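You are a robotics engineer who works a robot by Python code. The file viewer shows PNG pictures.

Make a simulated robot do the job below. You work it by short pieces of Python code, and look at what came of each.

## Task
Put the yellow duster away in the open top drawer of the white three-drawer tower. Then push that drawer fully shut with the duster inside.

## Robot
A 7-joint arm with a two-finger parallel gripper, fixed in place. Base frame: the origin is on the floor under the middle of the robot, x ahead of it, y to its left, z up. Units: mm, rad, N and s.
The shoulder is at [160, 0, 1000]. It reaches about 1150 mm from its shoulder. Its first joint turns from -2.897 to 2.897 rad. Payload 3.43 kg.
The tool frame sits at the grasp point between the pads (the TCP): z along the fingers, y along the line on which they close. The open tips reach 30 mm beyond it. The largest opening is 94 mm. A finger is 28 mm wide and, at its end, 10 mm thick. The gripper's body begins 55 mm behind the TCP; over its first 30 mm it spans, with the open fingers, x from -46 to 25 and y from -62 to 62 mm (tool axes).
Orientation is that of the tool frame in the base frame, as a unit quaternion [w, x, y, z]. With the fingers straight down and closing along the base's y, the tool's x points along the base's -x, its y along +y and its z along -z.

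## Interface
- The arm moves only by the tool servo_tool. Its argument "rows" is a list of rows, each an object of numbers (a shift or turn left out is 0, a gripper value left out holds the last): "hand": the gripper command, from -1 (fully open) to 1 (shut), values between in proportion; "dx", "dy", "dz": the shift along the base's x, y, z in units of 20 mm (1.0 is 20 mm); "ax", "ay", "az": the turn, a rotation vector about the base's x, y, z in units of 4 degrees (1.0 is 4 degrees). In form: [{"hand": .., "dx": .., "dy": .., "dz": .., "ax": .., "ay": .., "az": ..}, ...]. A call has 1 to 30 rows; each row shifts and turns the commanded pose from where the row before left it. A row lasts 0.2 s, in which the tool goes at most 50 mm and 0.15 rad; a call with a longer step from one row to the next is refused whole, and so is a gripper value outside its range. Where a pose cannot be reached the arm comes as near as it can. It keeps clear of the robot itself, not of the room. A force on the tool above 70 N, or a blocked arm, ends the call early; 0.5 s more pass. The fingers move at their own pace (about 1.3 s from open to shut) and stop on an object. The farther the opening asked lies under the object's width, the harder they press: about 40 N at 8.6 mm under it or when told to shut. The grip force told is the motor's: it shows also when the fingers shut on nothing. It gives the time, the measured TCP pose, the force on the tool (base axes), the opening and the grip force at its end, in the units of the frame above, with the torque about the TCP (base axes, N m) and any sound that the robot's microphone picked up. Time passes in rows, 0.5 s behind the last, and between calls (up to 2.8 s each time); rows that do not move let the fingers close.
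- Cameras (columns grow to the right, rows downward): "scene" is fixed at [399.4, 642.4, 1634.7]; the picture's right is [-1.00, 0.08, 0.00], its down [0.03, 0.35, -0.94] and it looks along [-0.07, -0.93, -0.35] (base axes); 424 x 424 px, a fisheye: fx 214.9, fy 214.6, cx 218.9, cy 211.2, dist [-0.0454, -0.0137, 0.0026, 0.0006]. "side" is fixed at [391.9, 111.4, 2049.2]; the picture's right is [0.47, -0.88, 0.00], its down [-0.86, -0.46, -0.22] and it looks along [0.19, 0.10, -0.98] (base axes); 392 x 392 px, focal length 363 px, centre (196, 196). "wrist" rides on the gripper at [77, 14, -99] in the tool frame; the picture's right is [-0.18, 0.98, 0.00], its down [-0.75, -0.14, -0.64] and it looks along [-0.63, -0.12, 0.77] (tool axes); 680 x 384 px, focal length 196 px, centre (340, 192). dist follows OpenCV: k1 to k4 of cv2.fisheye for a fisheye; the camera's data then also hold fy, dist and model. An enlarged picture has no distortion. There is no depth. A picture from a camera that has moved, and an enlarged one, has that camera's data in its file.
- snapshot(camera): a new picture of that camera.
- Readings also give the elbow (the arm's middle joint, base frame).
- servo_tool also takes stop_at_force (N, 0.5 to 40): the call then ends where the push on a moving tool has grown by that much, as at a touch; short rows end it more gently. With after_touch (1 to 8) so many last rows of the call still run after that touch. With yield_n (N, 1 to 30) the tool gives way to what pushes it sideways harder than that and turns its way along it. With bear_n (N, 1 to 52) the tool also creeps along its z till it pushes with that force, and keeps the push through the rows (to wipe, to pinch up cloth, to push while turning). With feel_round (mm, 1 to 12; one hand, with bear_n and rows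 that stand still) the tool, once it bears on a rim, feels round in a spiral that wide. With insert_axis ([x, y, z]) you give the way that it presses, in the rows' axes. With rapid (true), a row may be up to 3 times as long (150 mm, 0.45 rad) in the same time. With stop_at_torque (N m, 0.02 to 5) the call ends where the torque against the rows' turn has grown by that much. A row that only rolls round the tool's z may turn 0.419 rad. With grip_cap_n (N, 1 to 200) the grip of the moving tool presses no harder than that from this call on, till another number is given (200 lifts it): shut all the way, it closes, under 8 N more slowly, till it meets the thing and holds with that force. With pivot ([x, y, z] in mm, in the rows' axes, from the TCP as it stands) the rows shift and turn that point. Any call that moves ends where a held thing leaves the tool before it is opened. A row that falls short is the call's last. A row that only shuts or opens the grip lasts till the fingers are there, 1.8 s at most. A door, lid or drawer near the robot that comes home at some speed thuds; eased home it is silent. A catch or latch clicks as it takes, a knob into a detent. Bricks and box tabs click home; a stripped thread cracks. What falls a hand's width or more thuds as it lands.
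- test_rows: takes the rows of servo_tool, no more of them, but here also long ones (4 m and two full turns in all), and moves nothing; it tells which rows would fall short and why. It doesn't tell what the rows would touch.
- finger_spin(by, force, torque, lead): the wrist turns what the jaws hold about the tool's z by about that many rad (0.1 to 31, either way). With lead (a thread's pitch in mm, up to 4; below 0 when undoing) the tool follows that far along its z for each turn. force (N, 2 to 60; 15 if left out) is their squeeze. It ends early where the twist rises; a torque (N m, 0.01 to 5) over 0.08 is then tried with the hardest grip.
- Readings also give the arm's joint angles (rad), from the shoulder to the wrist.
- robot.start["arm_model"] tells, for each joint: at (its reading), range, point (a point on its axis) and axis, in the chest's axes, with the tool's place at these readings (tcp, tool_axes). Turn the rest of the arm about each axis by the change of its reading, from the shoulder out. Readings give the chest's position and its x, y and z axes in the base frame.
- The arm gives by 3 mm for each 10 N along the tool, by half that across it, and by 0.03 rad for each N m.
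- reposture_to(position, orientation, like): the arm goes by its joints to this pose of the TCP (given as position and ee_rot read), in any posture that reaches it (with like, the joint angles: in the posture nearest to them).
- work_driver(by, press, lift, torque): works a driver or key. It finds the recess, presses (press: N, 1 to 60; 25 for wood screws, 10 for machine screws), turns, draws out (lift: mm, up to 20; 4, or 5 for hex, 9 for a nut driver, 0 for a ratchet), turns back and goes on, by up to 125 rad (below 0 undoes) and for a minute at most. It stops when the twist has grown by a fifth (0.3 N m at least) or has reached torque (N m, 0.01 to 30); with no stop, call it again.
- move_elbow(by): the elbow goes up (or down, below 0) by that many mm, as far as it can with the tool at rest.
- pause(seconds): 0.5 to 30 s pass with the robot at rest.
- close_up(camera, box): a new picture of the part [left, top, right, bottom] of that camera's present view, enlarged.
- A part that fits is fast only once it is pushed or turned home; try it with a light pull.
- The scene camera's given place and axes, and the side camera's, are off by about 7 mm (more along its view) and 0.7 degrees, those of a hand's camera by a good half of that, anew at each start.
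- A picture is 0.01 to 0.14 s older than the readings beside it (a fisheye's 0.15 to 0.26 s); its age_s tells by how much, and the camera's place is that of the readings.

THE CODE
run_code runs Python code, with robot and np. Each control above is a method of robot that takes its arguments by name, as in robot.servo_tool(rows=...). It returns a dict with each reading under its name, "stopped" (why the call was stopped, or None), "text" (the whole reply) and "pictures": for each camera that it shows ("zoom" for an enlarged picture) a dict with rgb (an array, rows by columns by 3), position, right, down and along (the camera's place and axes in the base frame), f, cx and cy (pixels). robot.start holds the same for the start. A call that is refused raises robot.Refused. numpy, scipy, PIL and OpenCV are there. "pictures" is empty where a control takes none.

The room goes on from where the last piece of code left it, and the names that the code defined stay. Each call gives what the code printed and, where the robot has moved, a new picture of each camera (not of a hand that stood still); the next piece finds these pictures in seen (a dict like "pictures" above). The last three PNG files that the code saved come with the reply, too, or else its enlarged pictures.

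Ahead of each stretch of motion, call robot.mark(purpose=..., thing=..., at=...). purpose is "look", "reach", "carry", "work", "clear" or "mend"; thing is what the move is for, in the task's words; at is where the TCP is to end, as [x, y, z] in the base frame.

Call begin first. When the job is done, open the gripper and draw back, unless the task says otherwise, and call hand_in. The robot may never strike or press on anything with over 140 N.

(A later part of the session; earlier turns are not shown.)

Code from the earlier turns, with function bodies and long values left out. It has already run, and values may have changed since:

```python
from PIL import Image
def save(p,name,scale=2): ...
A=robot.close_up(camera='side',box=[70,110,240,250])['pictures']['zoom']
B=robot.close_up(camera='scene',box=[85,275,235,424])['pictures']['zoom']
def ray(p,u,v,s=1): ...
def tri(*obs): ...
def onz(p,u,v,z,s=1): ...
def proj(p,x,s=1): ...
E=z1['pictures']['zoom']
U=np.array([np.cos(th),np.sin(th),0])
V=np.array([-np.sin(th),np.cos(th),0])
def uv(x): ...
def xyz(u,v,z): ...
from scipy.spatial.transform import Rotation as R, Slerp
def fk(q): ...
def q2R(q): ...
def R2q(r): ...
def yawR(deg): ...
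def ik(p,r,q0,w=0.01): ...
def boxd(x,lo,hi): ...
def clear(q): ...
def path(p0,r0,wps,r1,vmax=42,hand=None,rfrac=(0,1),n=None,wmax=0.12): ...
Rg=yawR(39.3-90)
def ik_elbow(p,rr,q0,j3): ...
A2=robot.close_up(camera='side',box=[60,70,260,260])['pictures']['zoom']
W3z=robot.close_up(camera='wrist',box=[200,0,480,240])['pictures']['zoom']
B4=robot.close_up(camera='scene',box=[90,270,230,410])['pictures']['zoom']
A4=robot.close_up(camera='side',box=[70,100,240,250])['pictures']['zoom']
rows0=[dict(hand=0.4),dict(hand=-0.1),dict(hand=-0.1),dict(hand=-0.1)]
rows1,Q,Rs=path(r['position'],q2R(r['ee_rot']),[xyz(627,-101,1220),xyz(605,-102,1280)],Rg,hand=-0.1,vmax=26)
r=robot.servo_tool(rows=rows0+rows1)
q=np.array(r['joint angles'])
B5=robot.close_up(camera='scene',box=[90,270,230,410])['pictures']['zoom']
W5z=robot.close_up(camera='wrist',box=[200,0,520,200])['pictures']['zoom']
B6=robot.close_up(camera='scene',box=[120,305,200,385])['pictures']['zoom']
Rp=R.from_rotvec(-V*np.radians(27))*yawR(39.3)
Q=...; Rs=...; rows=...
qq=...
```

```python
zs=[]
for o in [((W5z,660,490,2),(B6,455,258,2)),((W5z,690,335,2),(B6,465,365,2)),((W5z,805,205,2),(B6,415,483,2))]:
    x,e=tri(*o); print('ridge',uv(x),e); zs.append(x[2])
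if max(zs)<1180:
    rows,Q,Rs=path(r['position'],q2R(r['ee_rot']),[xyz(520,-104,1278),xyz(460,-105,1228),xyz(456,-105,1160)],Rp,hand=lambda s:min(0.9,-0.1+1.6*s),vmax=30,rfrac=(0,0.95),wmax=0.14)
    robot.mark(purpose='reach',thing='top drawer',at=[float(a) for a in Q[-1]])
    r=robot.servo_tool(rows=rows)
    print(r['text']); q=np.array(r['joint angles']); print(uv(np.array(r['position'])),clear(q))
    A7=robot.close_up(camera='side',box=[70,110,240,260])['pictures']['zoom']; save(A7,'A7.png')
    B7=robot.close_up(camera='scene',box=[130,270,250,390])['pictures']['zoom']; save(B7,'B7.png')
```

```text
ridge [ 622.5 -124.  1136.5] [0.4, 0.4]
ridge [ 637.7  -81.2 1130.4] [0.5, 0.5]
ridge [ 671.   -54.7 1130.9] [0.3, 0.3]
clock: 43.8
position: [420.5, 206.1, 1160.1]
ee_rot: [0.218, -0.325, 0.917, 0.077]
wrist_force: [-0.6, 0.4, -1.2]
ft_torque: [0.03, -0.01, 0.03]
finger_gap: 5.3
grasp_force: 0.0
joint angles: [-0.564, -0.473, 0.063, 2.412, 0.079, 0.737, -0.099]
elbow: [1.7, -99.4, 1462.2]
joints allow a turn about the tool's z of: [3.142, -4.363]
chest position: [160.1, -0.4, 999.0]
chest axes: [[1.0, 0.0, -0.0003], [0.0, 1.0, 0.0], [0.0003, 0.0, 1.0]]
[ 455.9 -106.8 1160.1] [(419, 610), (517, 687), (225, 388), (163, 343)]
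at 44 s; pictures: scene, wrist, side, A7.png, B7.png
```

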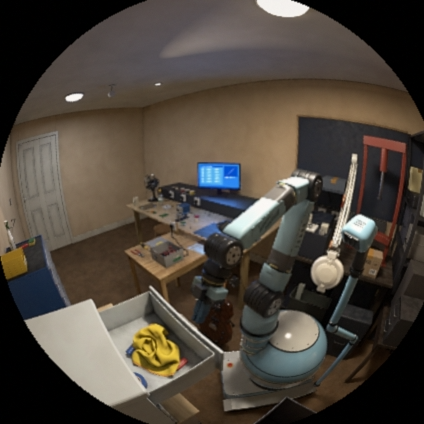

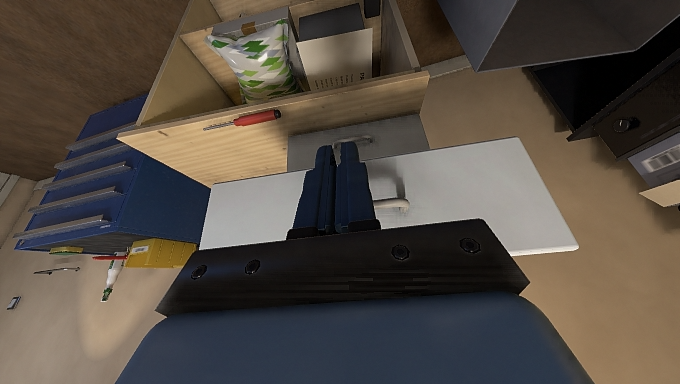

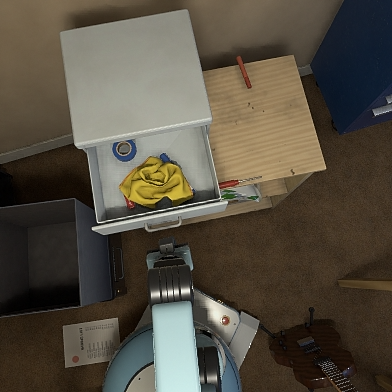

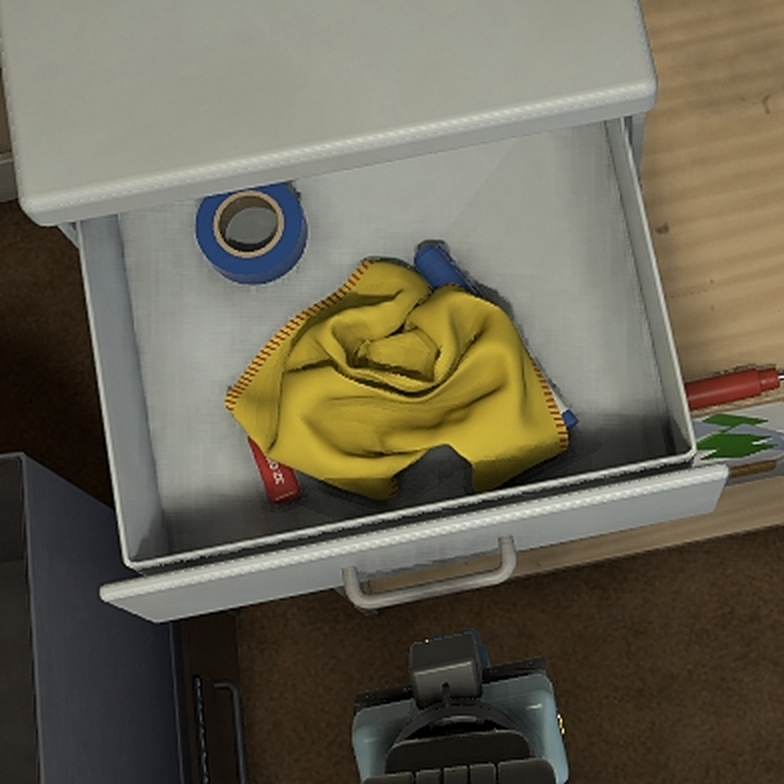

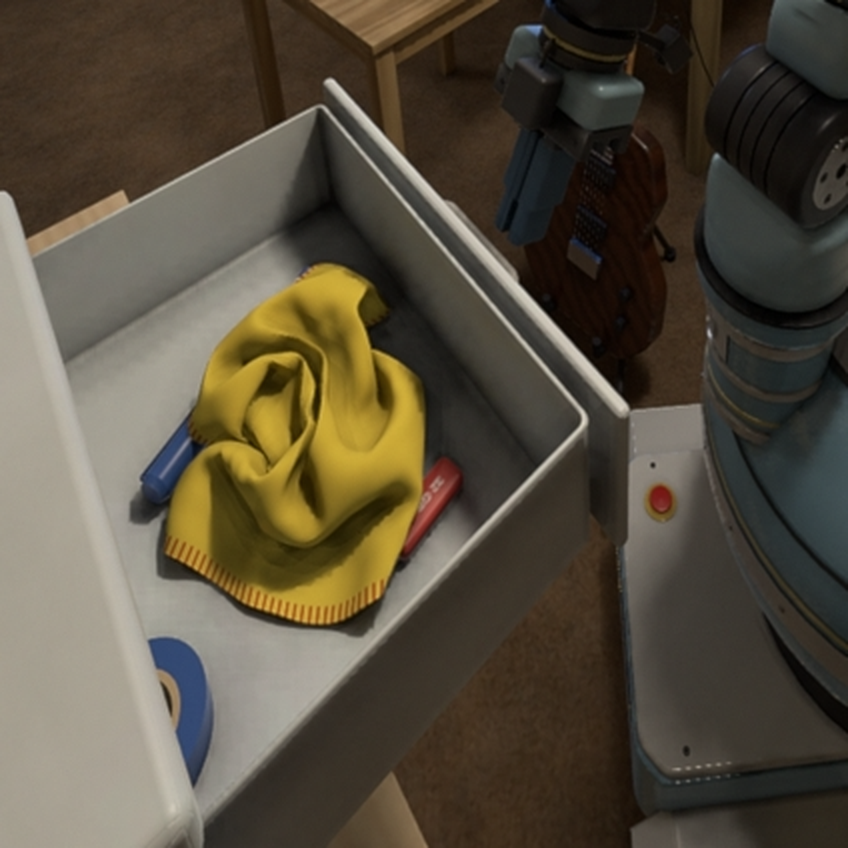

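```python
W7=seen['wrist']
W7z=robot.close_up(camera='wrist',box=[270,100,470,240])['pictures']['zoom']; save(W7z,'W7.png')
for n,o in dict(hL=((W7,405,204),(A7,355,601,2)),fTL=((W7,579,247),(A7,101,588,2)),fBL=((W7,519,137),(A7,157,622,2)),fBR=((W7,213,184),(A7,713,527,2))).items():
    x,e=tri(*o); print(n,x,uv(x),e)
def onu(p,u,v,uu,s=1):
    o,d=ray(p,u,v,s); return uv(o+d*(uu-o@U)/(d@U))
for uu in (725,735): print(uu,onu(W7,419,114,uu),onu(W7,288,137,uu))
for uu in (525,530): print(uu,onu(W7,579,247,uu),onu(W7,519,137,uu),onu(W7,213,184,uu))
```

```text
hL [ 434.2  273.2 1159.9] [ 509.   -63.6 1159.9] [3.0, 3.0]
fTL [ 373.6  380.9 1206.6] [ 530.4   58.1 1206.6] [6.3, 6.3]
fBL [ 371.2  375.5 1103.8] [ 525.1   55.5 1103.8] [5.5, 5.5]
fBR [ 572.7  122.5 1100.8] [ 520.8 -267.9 1100.8] [1.2, 1.2]
725 [725.   59.6 874. ] [ 725.  -268.4  869.6]
735 [735.   63.6 865.2] [ 735.  -273.   860.6]
525 [ 525.    61.8 1207.1] [ 525.    62.7 1102.2] [ 525.  -270.4 1098.7]
530 [ 530.    66.  1206.9] [ 530.    66.9 1099.1] [ 530.  -275.2 1095.6]
at 44 s; pictures: W7.png
```

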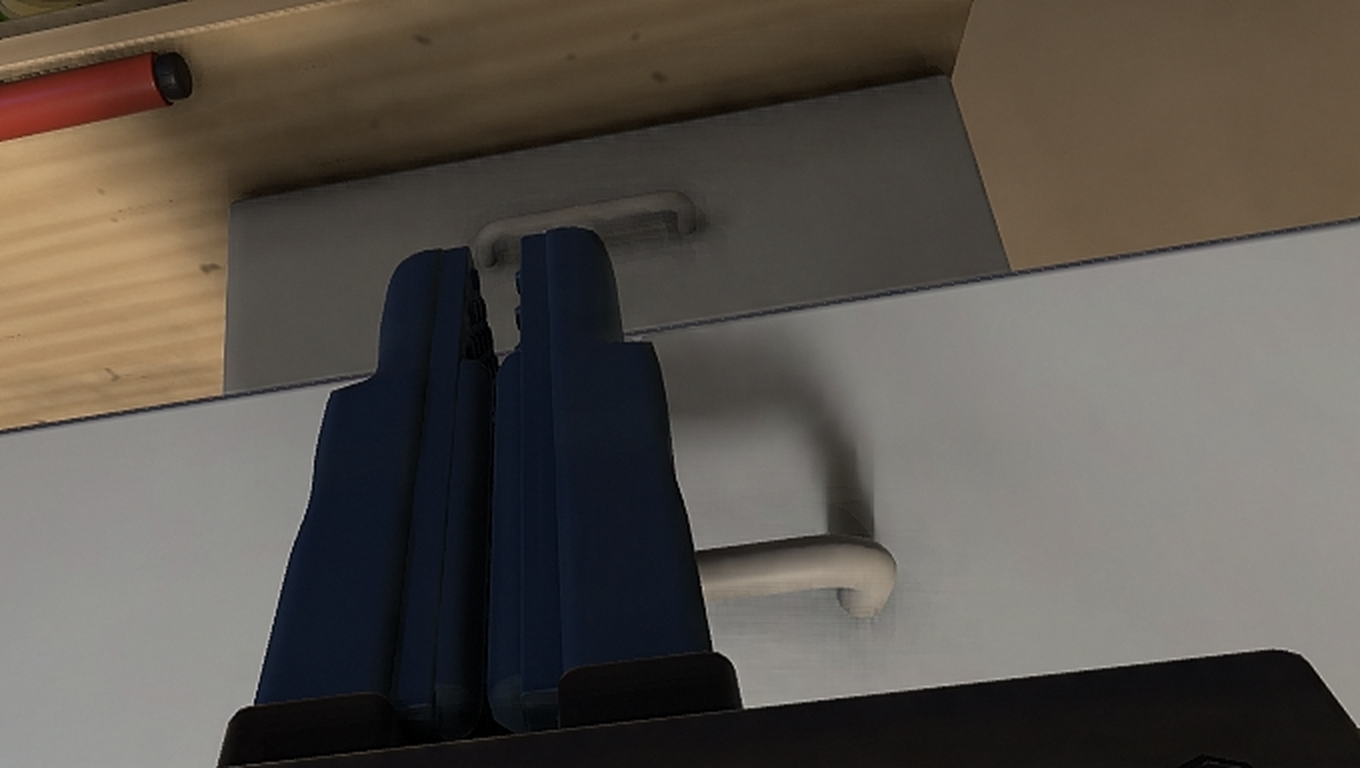

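```python
def urow(d,**k): return dict(dx=float(U[0]*d/20),dy=float(U[1]*d/20),**k)
rows=[urow(20,hand=0.9)]*10+[urow(8),urow(4),urow(3)]+[urow(2)]*14
robot.mark(purpose='work',thing='top drawer',at=[float(a) for a in xyz(684,-107,1160)])
r=robot.servo_tool(rows=rows,stop_at_force=12)
print(r['text']); print(uv(np.array(r['position'])),uv(np.array(r['wrist_force'])))
A8=robot.close_up(camera='side',box=[60,90,240,230])['pictures']['zoom']; save(A8,'A8.png')
B8=robot.close_up(camera='scene',box=[70,280,210,420])['pictures']['zoom']; save(B8,'B8.png')
```

```text
clock: 55.6
position: [606.7, 358.3, 1158.0]
ee_rot: [0.217, -0.325, 0.917, 0.079]
wrist_force: [-4.5, -2.7, -2.1]
ft_torque: [0.0, 0.04, 0.02]
finger_gap: 5.2
grasp_force: 0.1
joint angles: [-0.541, 0.042, 0.14, 1.977, -0.009, 0.656, 0.005]
elbow: [210.3, 40.1, 1495.4]
joints allow a turn about the tool's z of: [2.967, -2.967]
chest position: [160.1, -0.4, 999.0]
chest axes: [[1.0, 0.0, -0.0003], [0.0, 1.0, 0.0], [0.0003, 0.0, 1.0]]
heard: thud
[ 696.4 -107.  1158. ] [-5.2  0.8 -2.1]
at 56 s; pictures: scene, wrist, side, A8.png, B8.png
```

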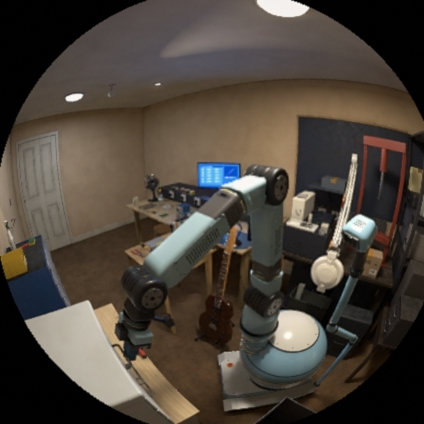

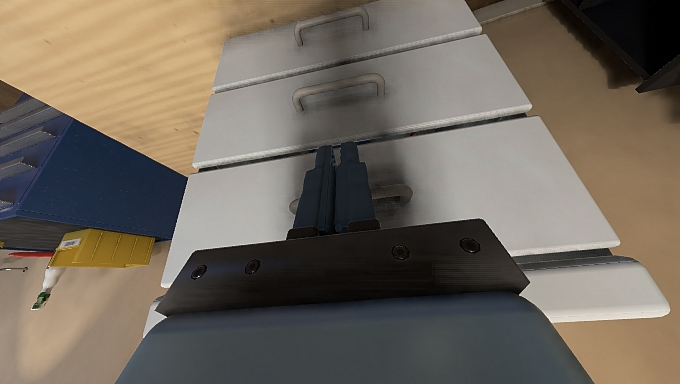

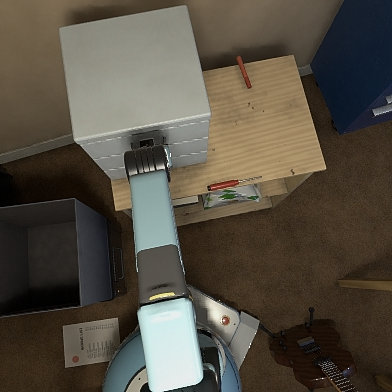

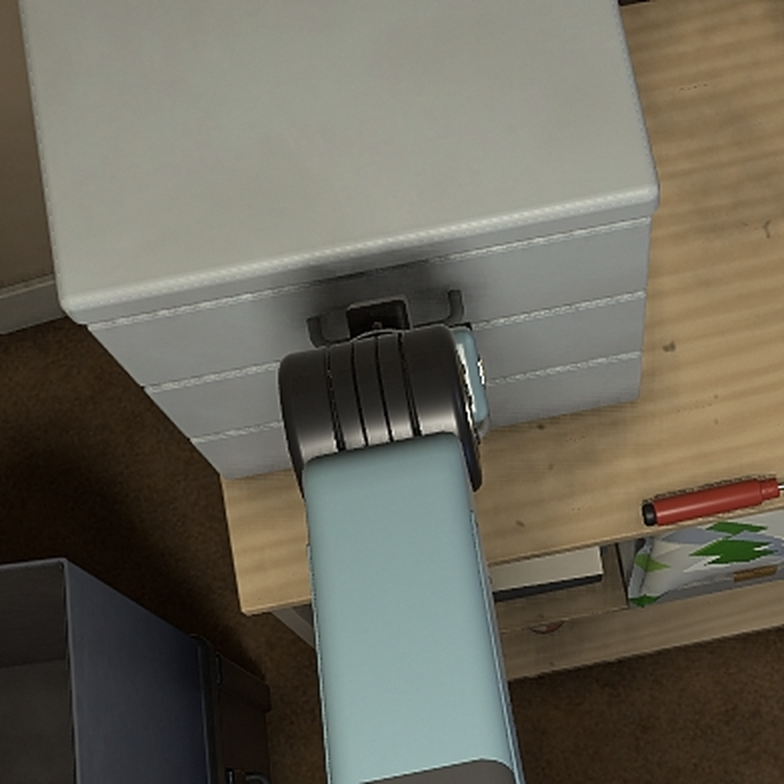

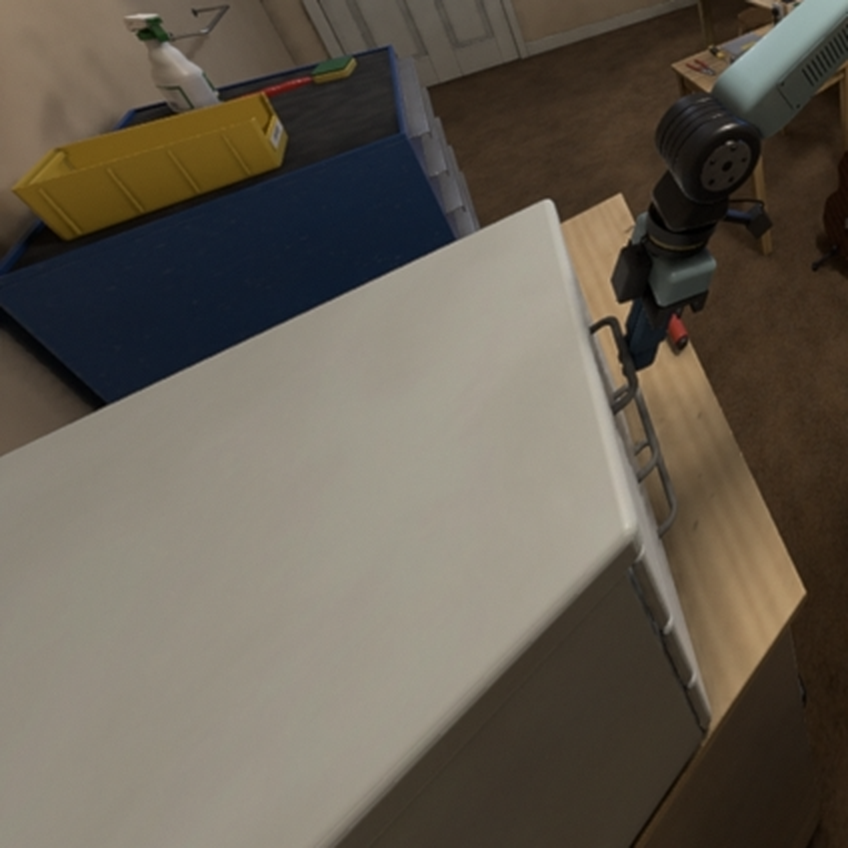

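```python
E8=robot.close_up(camera='side',box=[50,0,340,250])['pictures']['zoom']
Bn=robot.close_up(camera='scene',box=[85,275,235,424])['pictures']['zoom']
W8=seen['wrist']
Image.fromarray(np.hstack([E['rgb'],E8['rgb']])).resize((1568,784),Image.LANCZOS).save('cmpE.png')
Image.fromarray(np.hstack([B['rgb'],Bn['rgb']])).resize((1696,848),Image.LANCZOS).save('cmpB.png')
W8z=robot.close_up(camera='wrist',box=[140,0,680,330])['pictures']['zoom']; save(W8z,'W8.png')
```

```text
at 56 s; pictures: cmpE.png, cmpB.png, W8.png
```

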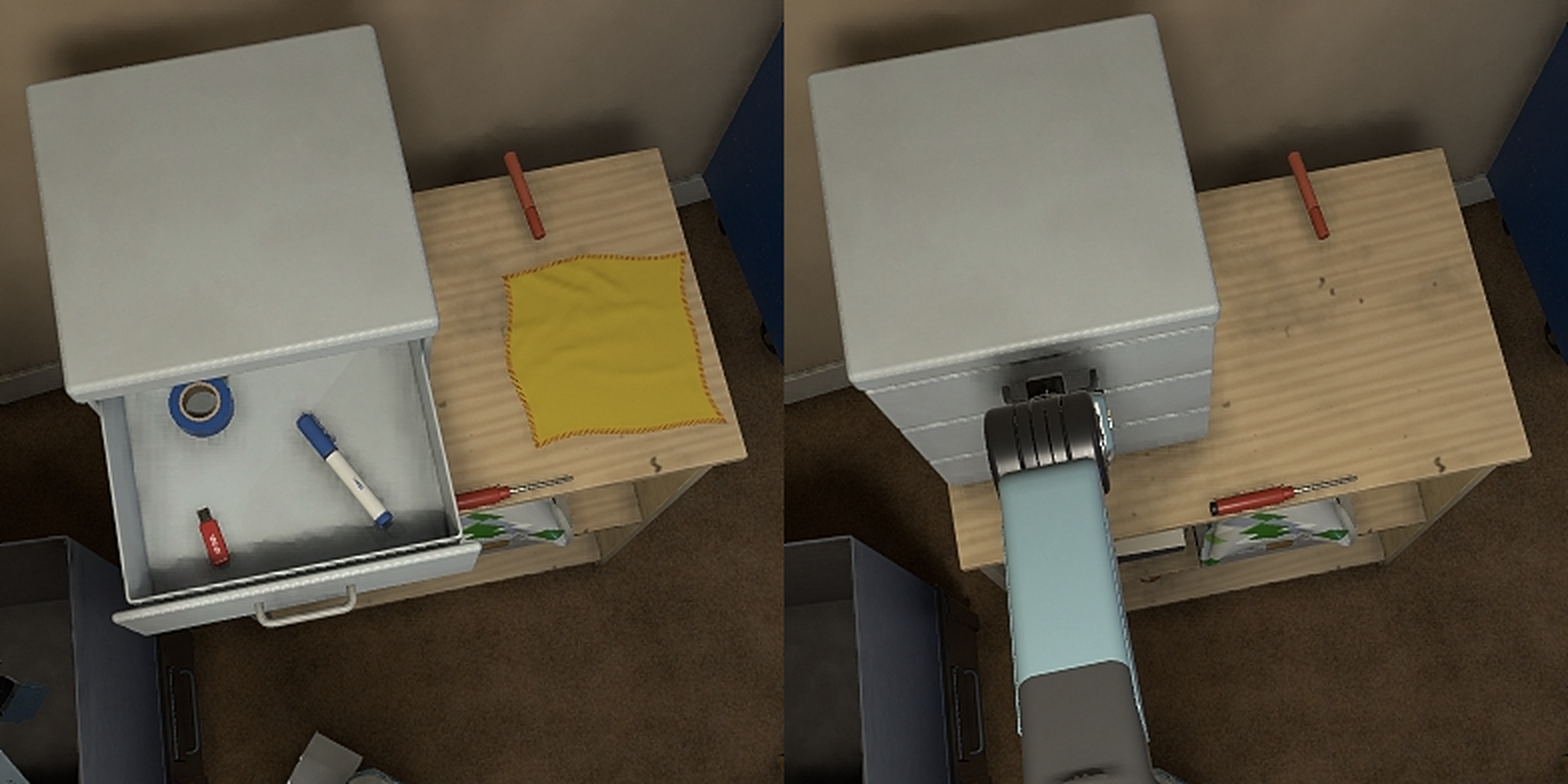

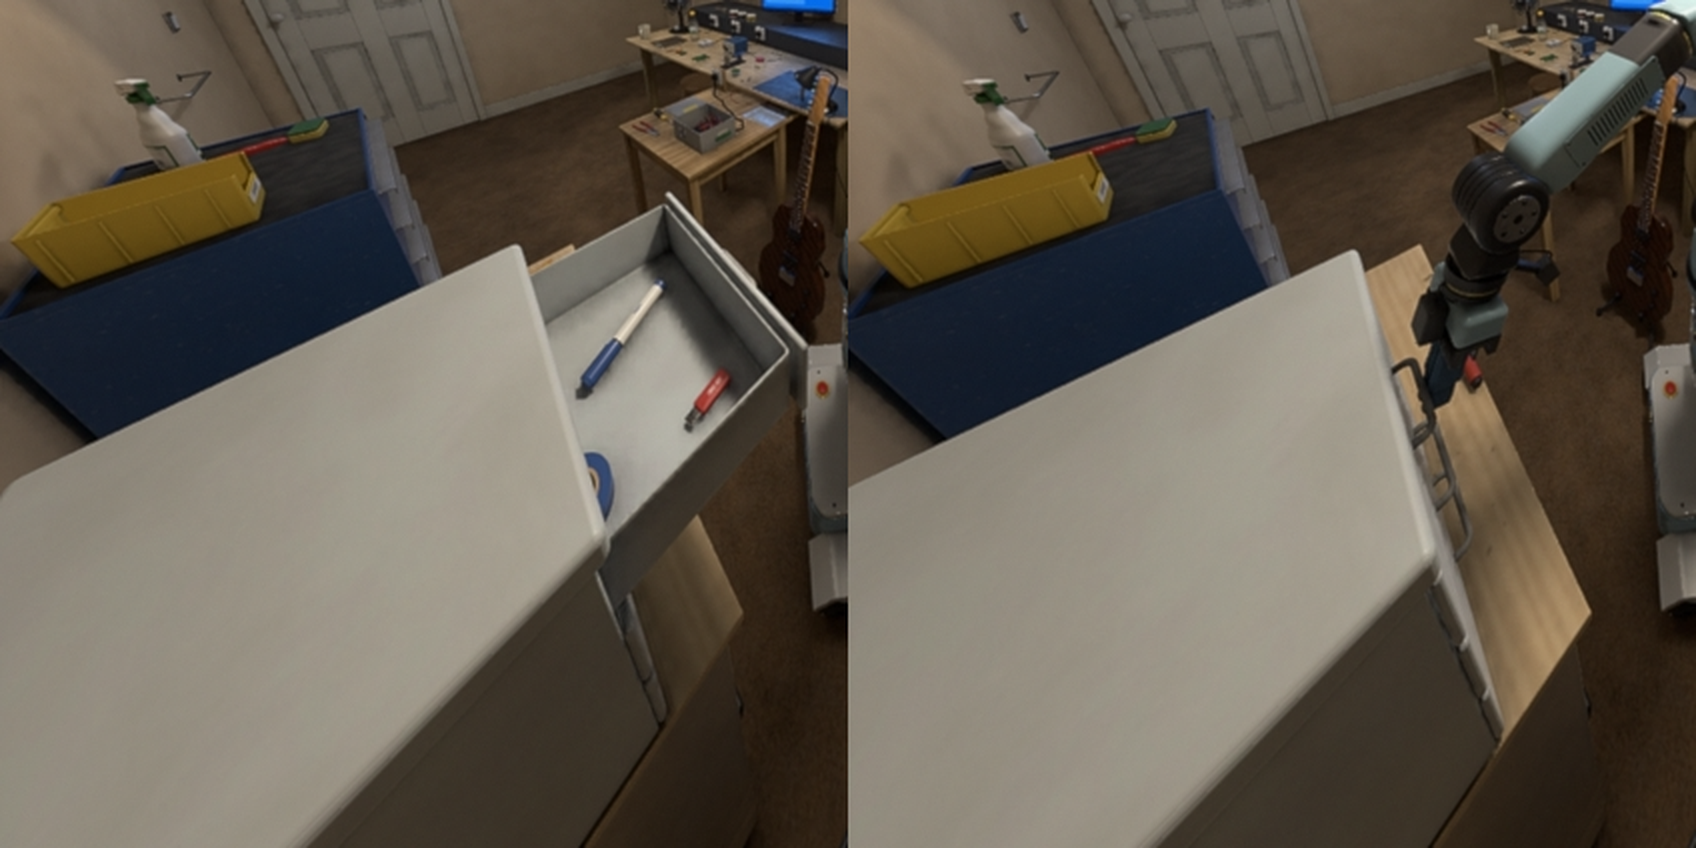

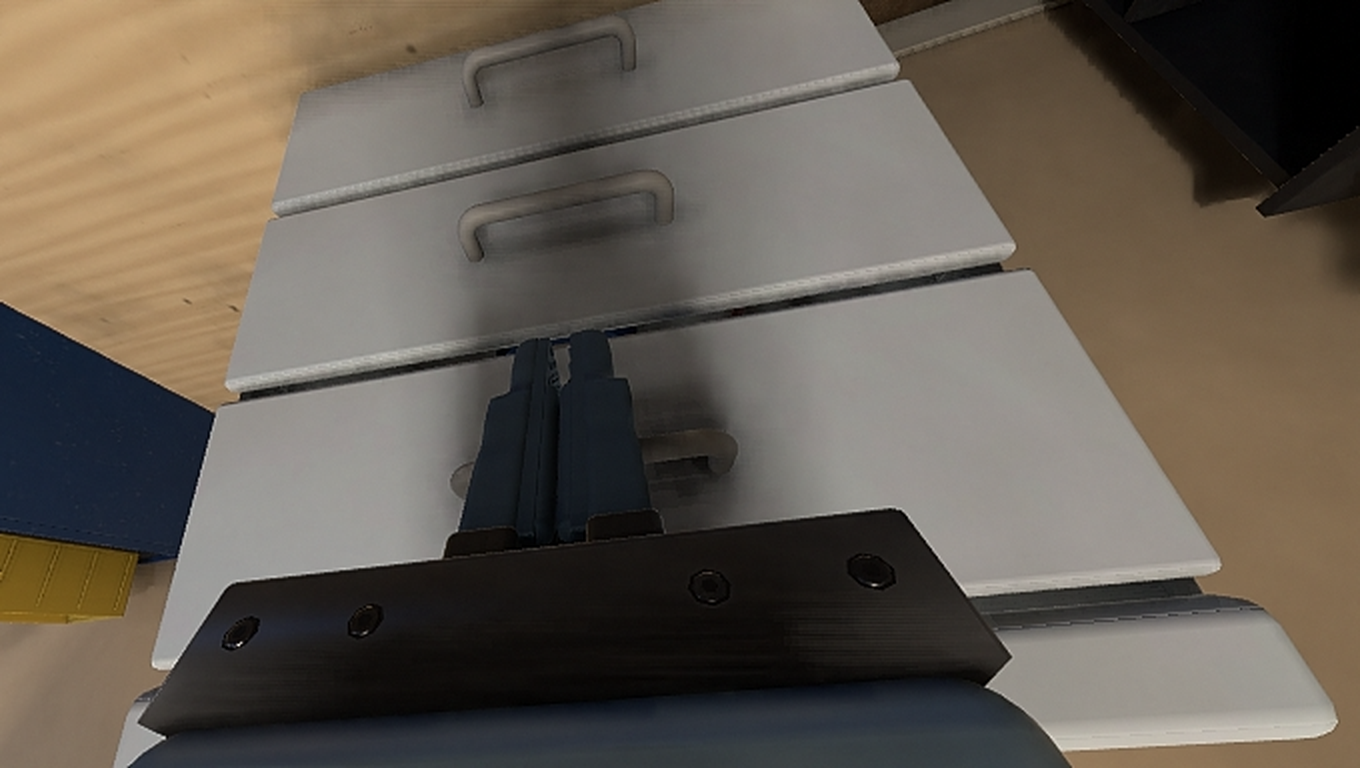

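```python
print('top before/after',uv(onz(B,604,541,1232,2)),uv(onz(Bn,583,556,1232,2)))
print('foot before/after',uv(onz(B,665,722,872,2)),uv(onz(Bn,654,738,872,2)))
print('side top BR',uv(onz(E,374,26,1232,2)),uv(onz(E8,370,15,1232,2)))
p0=np.array(r['position'])
rows=[urow(-2,hand=0.9),urow(-3),urow(-4),urow(-6),urow(-9)]
for d,dz,h in [(-14,2,0.6),(-20,6,0.2),(-24,12,-0.2),(-24,16,-0.6),(-20,16,-1),(-14,12,-1),(-8,7,-1),(-3,2,-1)]:
    rows.append(urow(d,dz=dz/20,hand=float(h)))
end=p0+20*np.array([sum(x.get(k,0) for x in rows) for k in ('dx','dy','dz')])
robot.mark(purpose='clear',thing='top drawer',at=[float(a) for a in end])
r=robot.servo_tool(rows=rows)
print(r['text']); print(uv(np.array(r['position'])))
E9=robot.close_up(camera='side',box=[50,0,340,250])['pictures']['zoom']
B9=robot.close_up(camera='scene',box=[100,320,200,420])['pictures']['zoom']; save(B9,'B9.png')
Image.fromarray(np.hstack([E['rgb'],E9['rgb']])).resize((1568,784),Image.LANCZOS).save('cmpE.png')
W9z=robot.close_up(camera='wrist',box=[170,0,560,270])['pictures']['zoom']; save(W9z,'W9.png')
```

```text
top before/after [ 727.2   65.3 1232. ] [ 739.4   62.2 1232. ]
foot before/after [732.1  69.  872. ] [743.4  68.8 872. ]
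side top BR [1046.7 -277.5 1232. ] [1059.5 -276.1 1232. ]
clock: 58.6
position: [491.9, 262.8, 1231.2]
ee_rot: [0.219, -0.323, 0.917, 0.078]
wrist_force: [-0.1, -0.3, -0.1]
ft_torque: [0.01, -0.03, -0.02]
finger_gap: 93.8
grasp_force: 0.1
joint angles: [-0.529, -0.305, 0.103, 2.133, 0.07, 0.845, -0.079]
elbow: [62.9, -54.5, 1487.1]
joints allow a turn about the tool's z of: [3.665, -4.189]
chest position: [160.1, -0.4, 999.0]
chest axes: [[1.0, 0.0, -0.0003], [0.0, 1.0, 0.0], [0.0003, 0.0, 1.0]]
[ 547.1 -108.2 1231.2]
at 59 s; pictures: scene, wrist, side, B9.png, cmpE.png, W9.png
```

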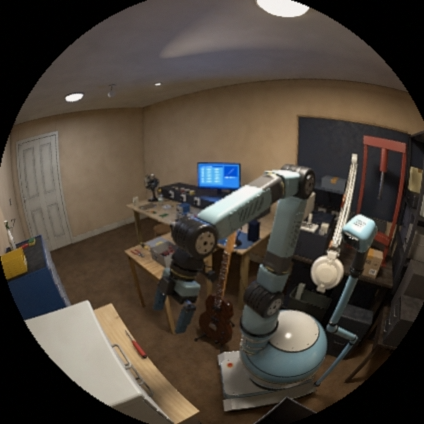

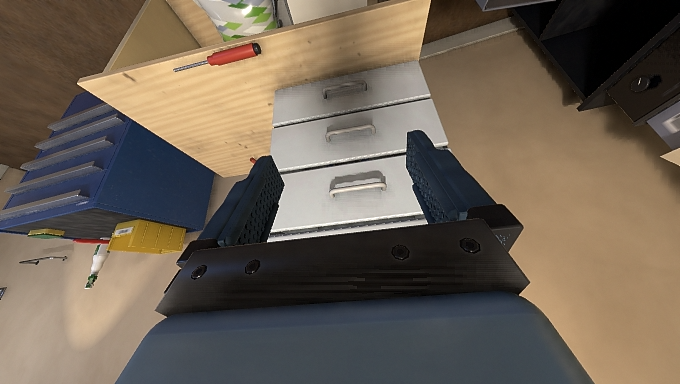

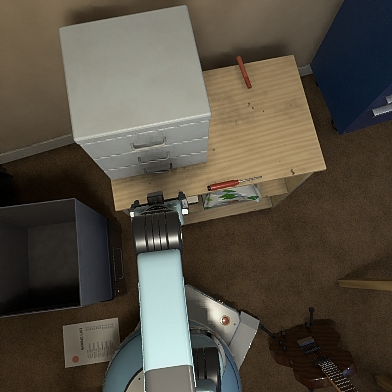

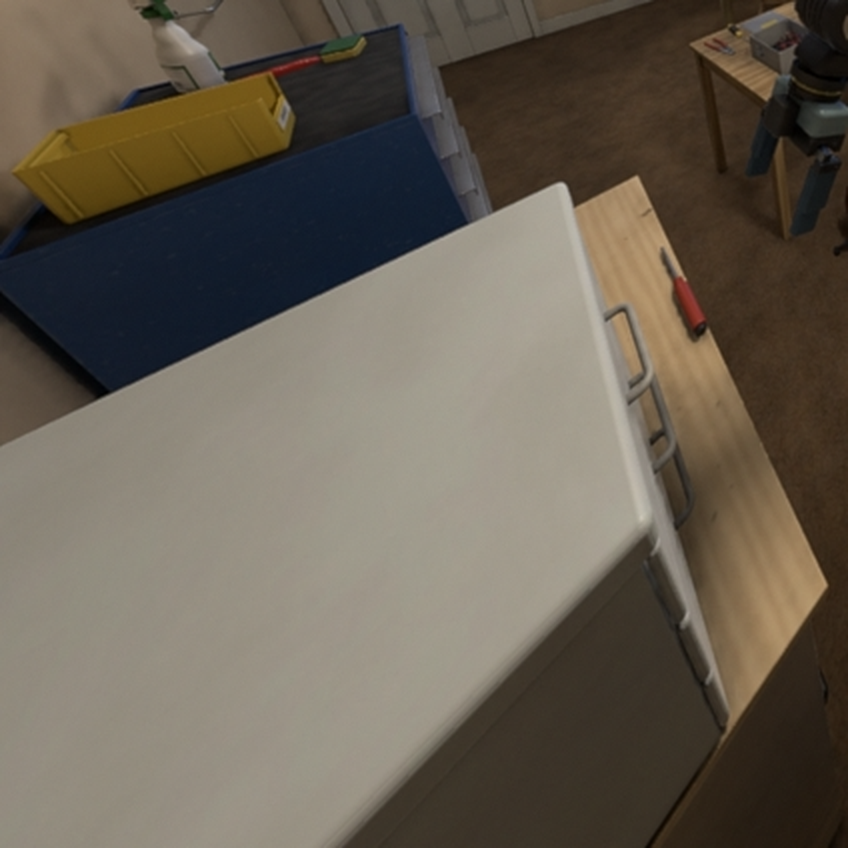

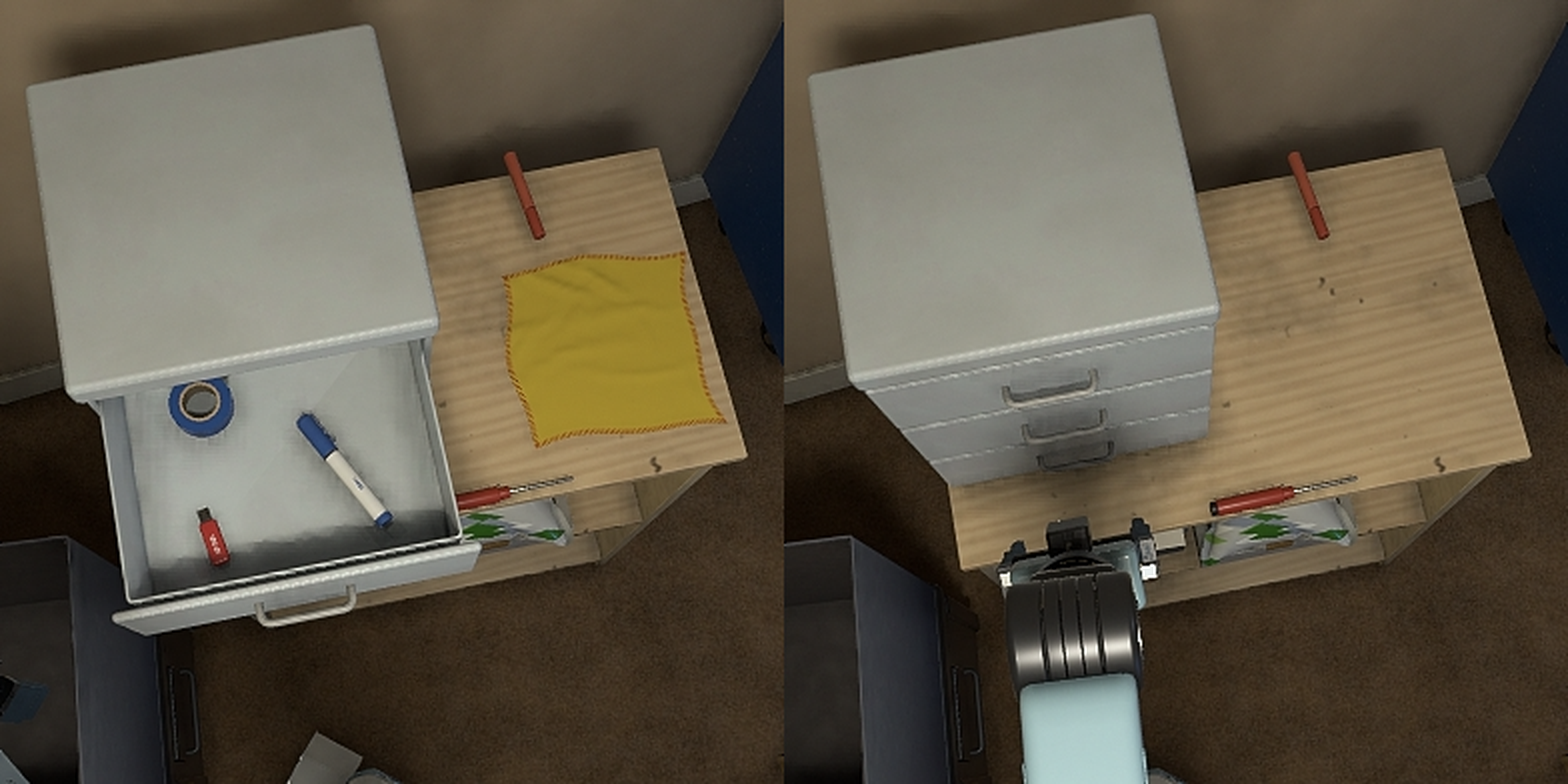

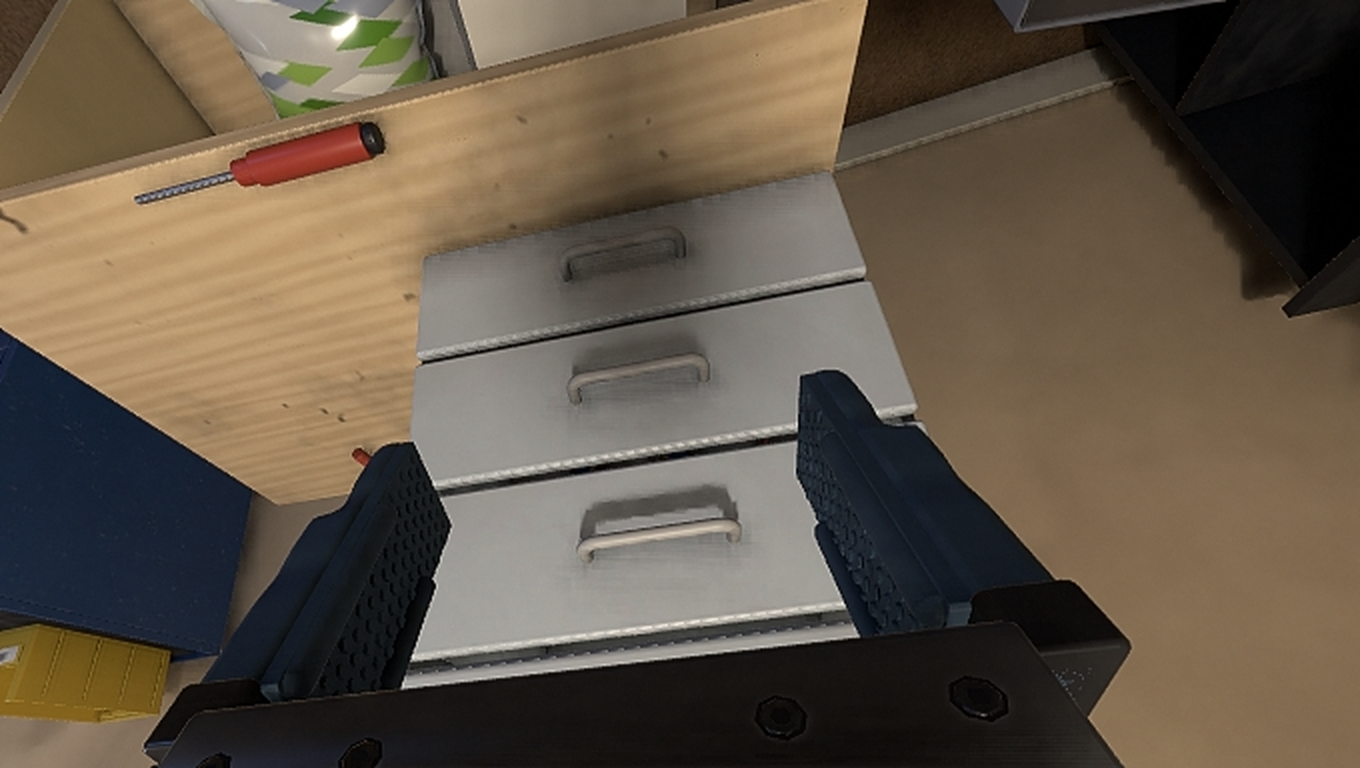

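Request:
hand_in()

```text
Handed in.
```

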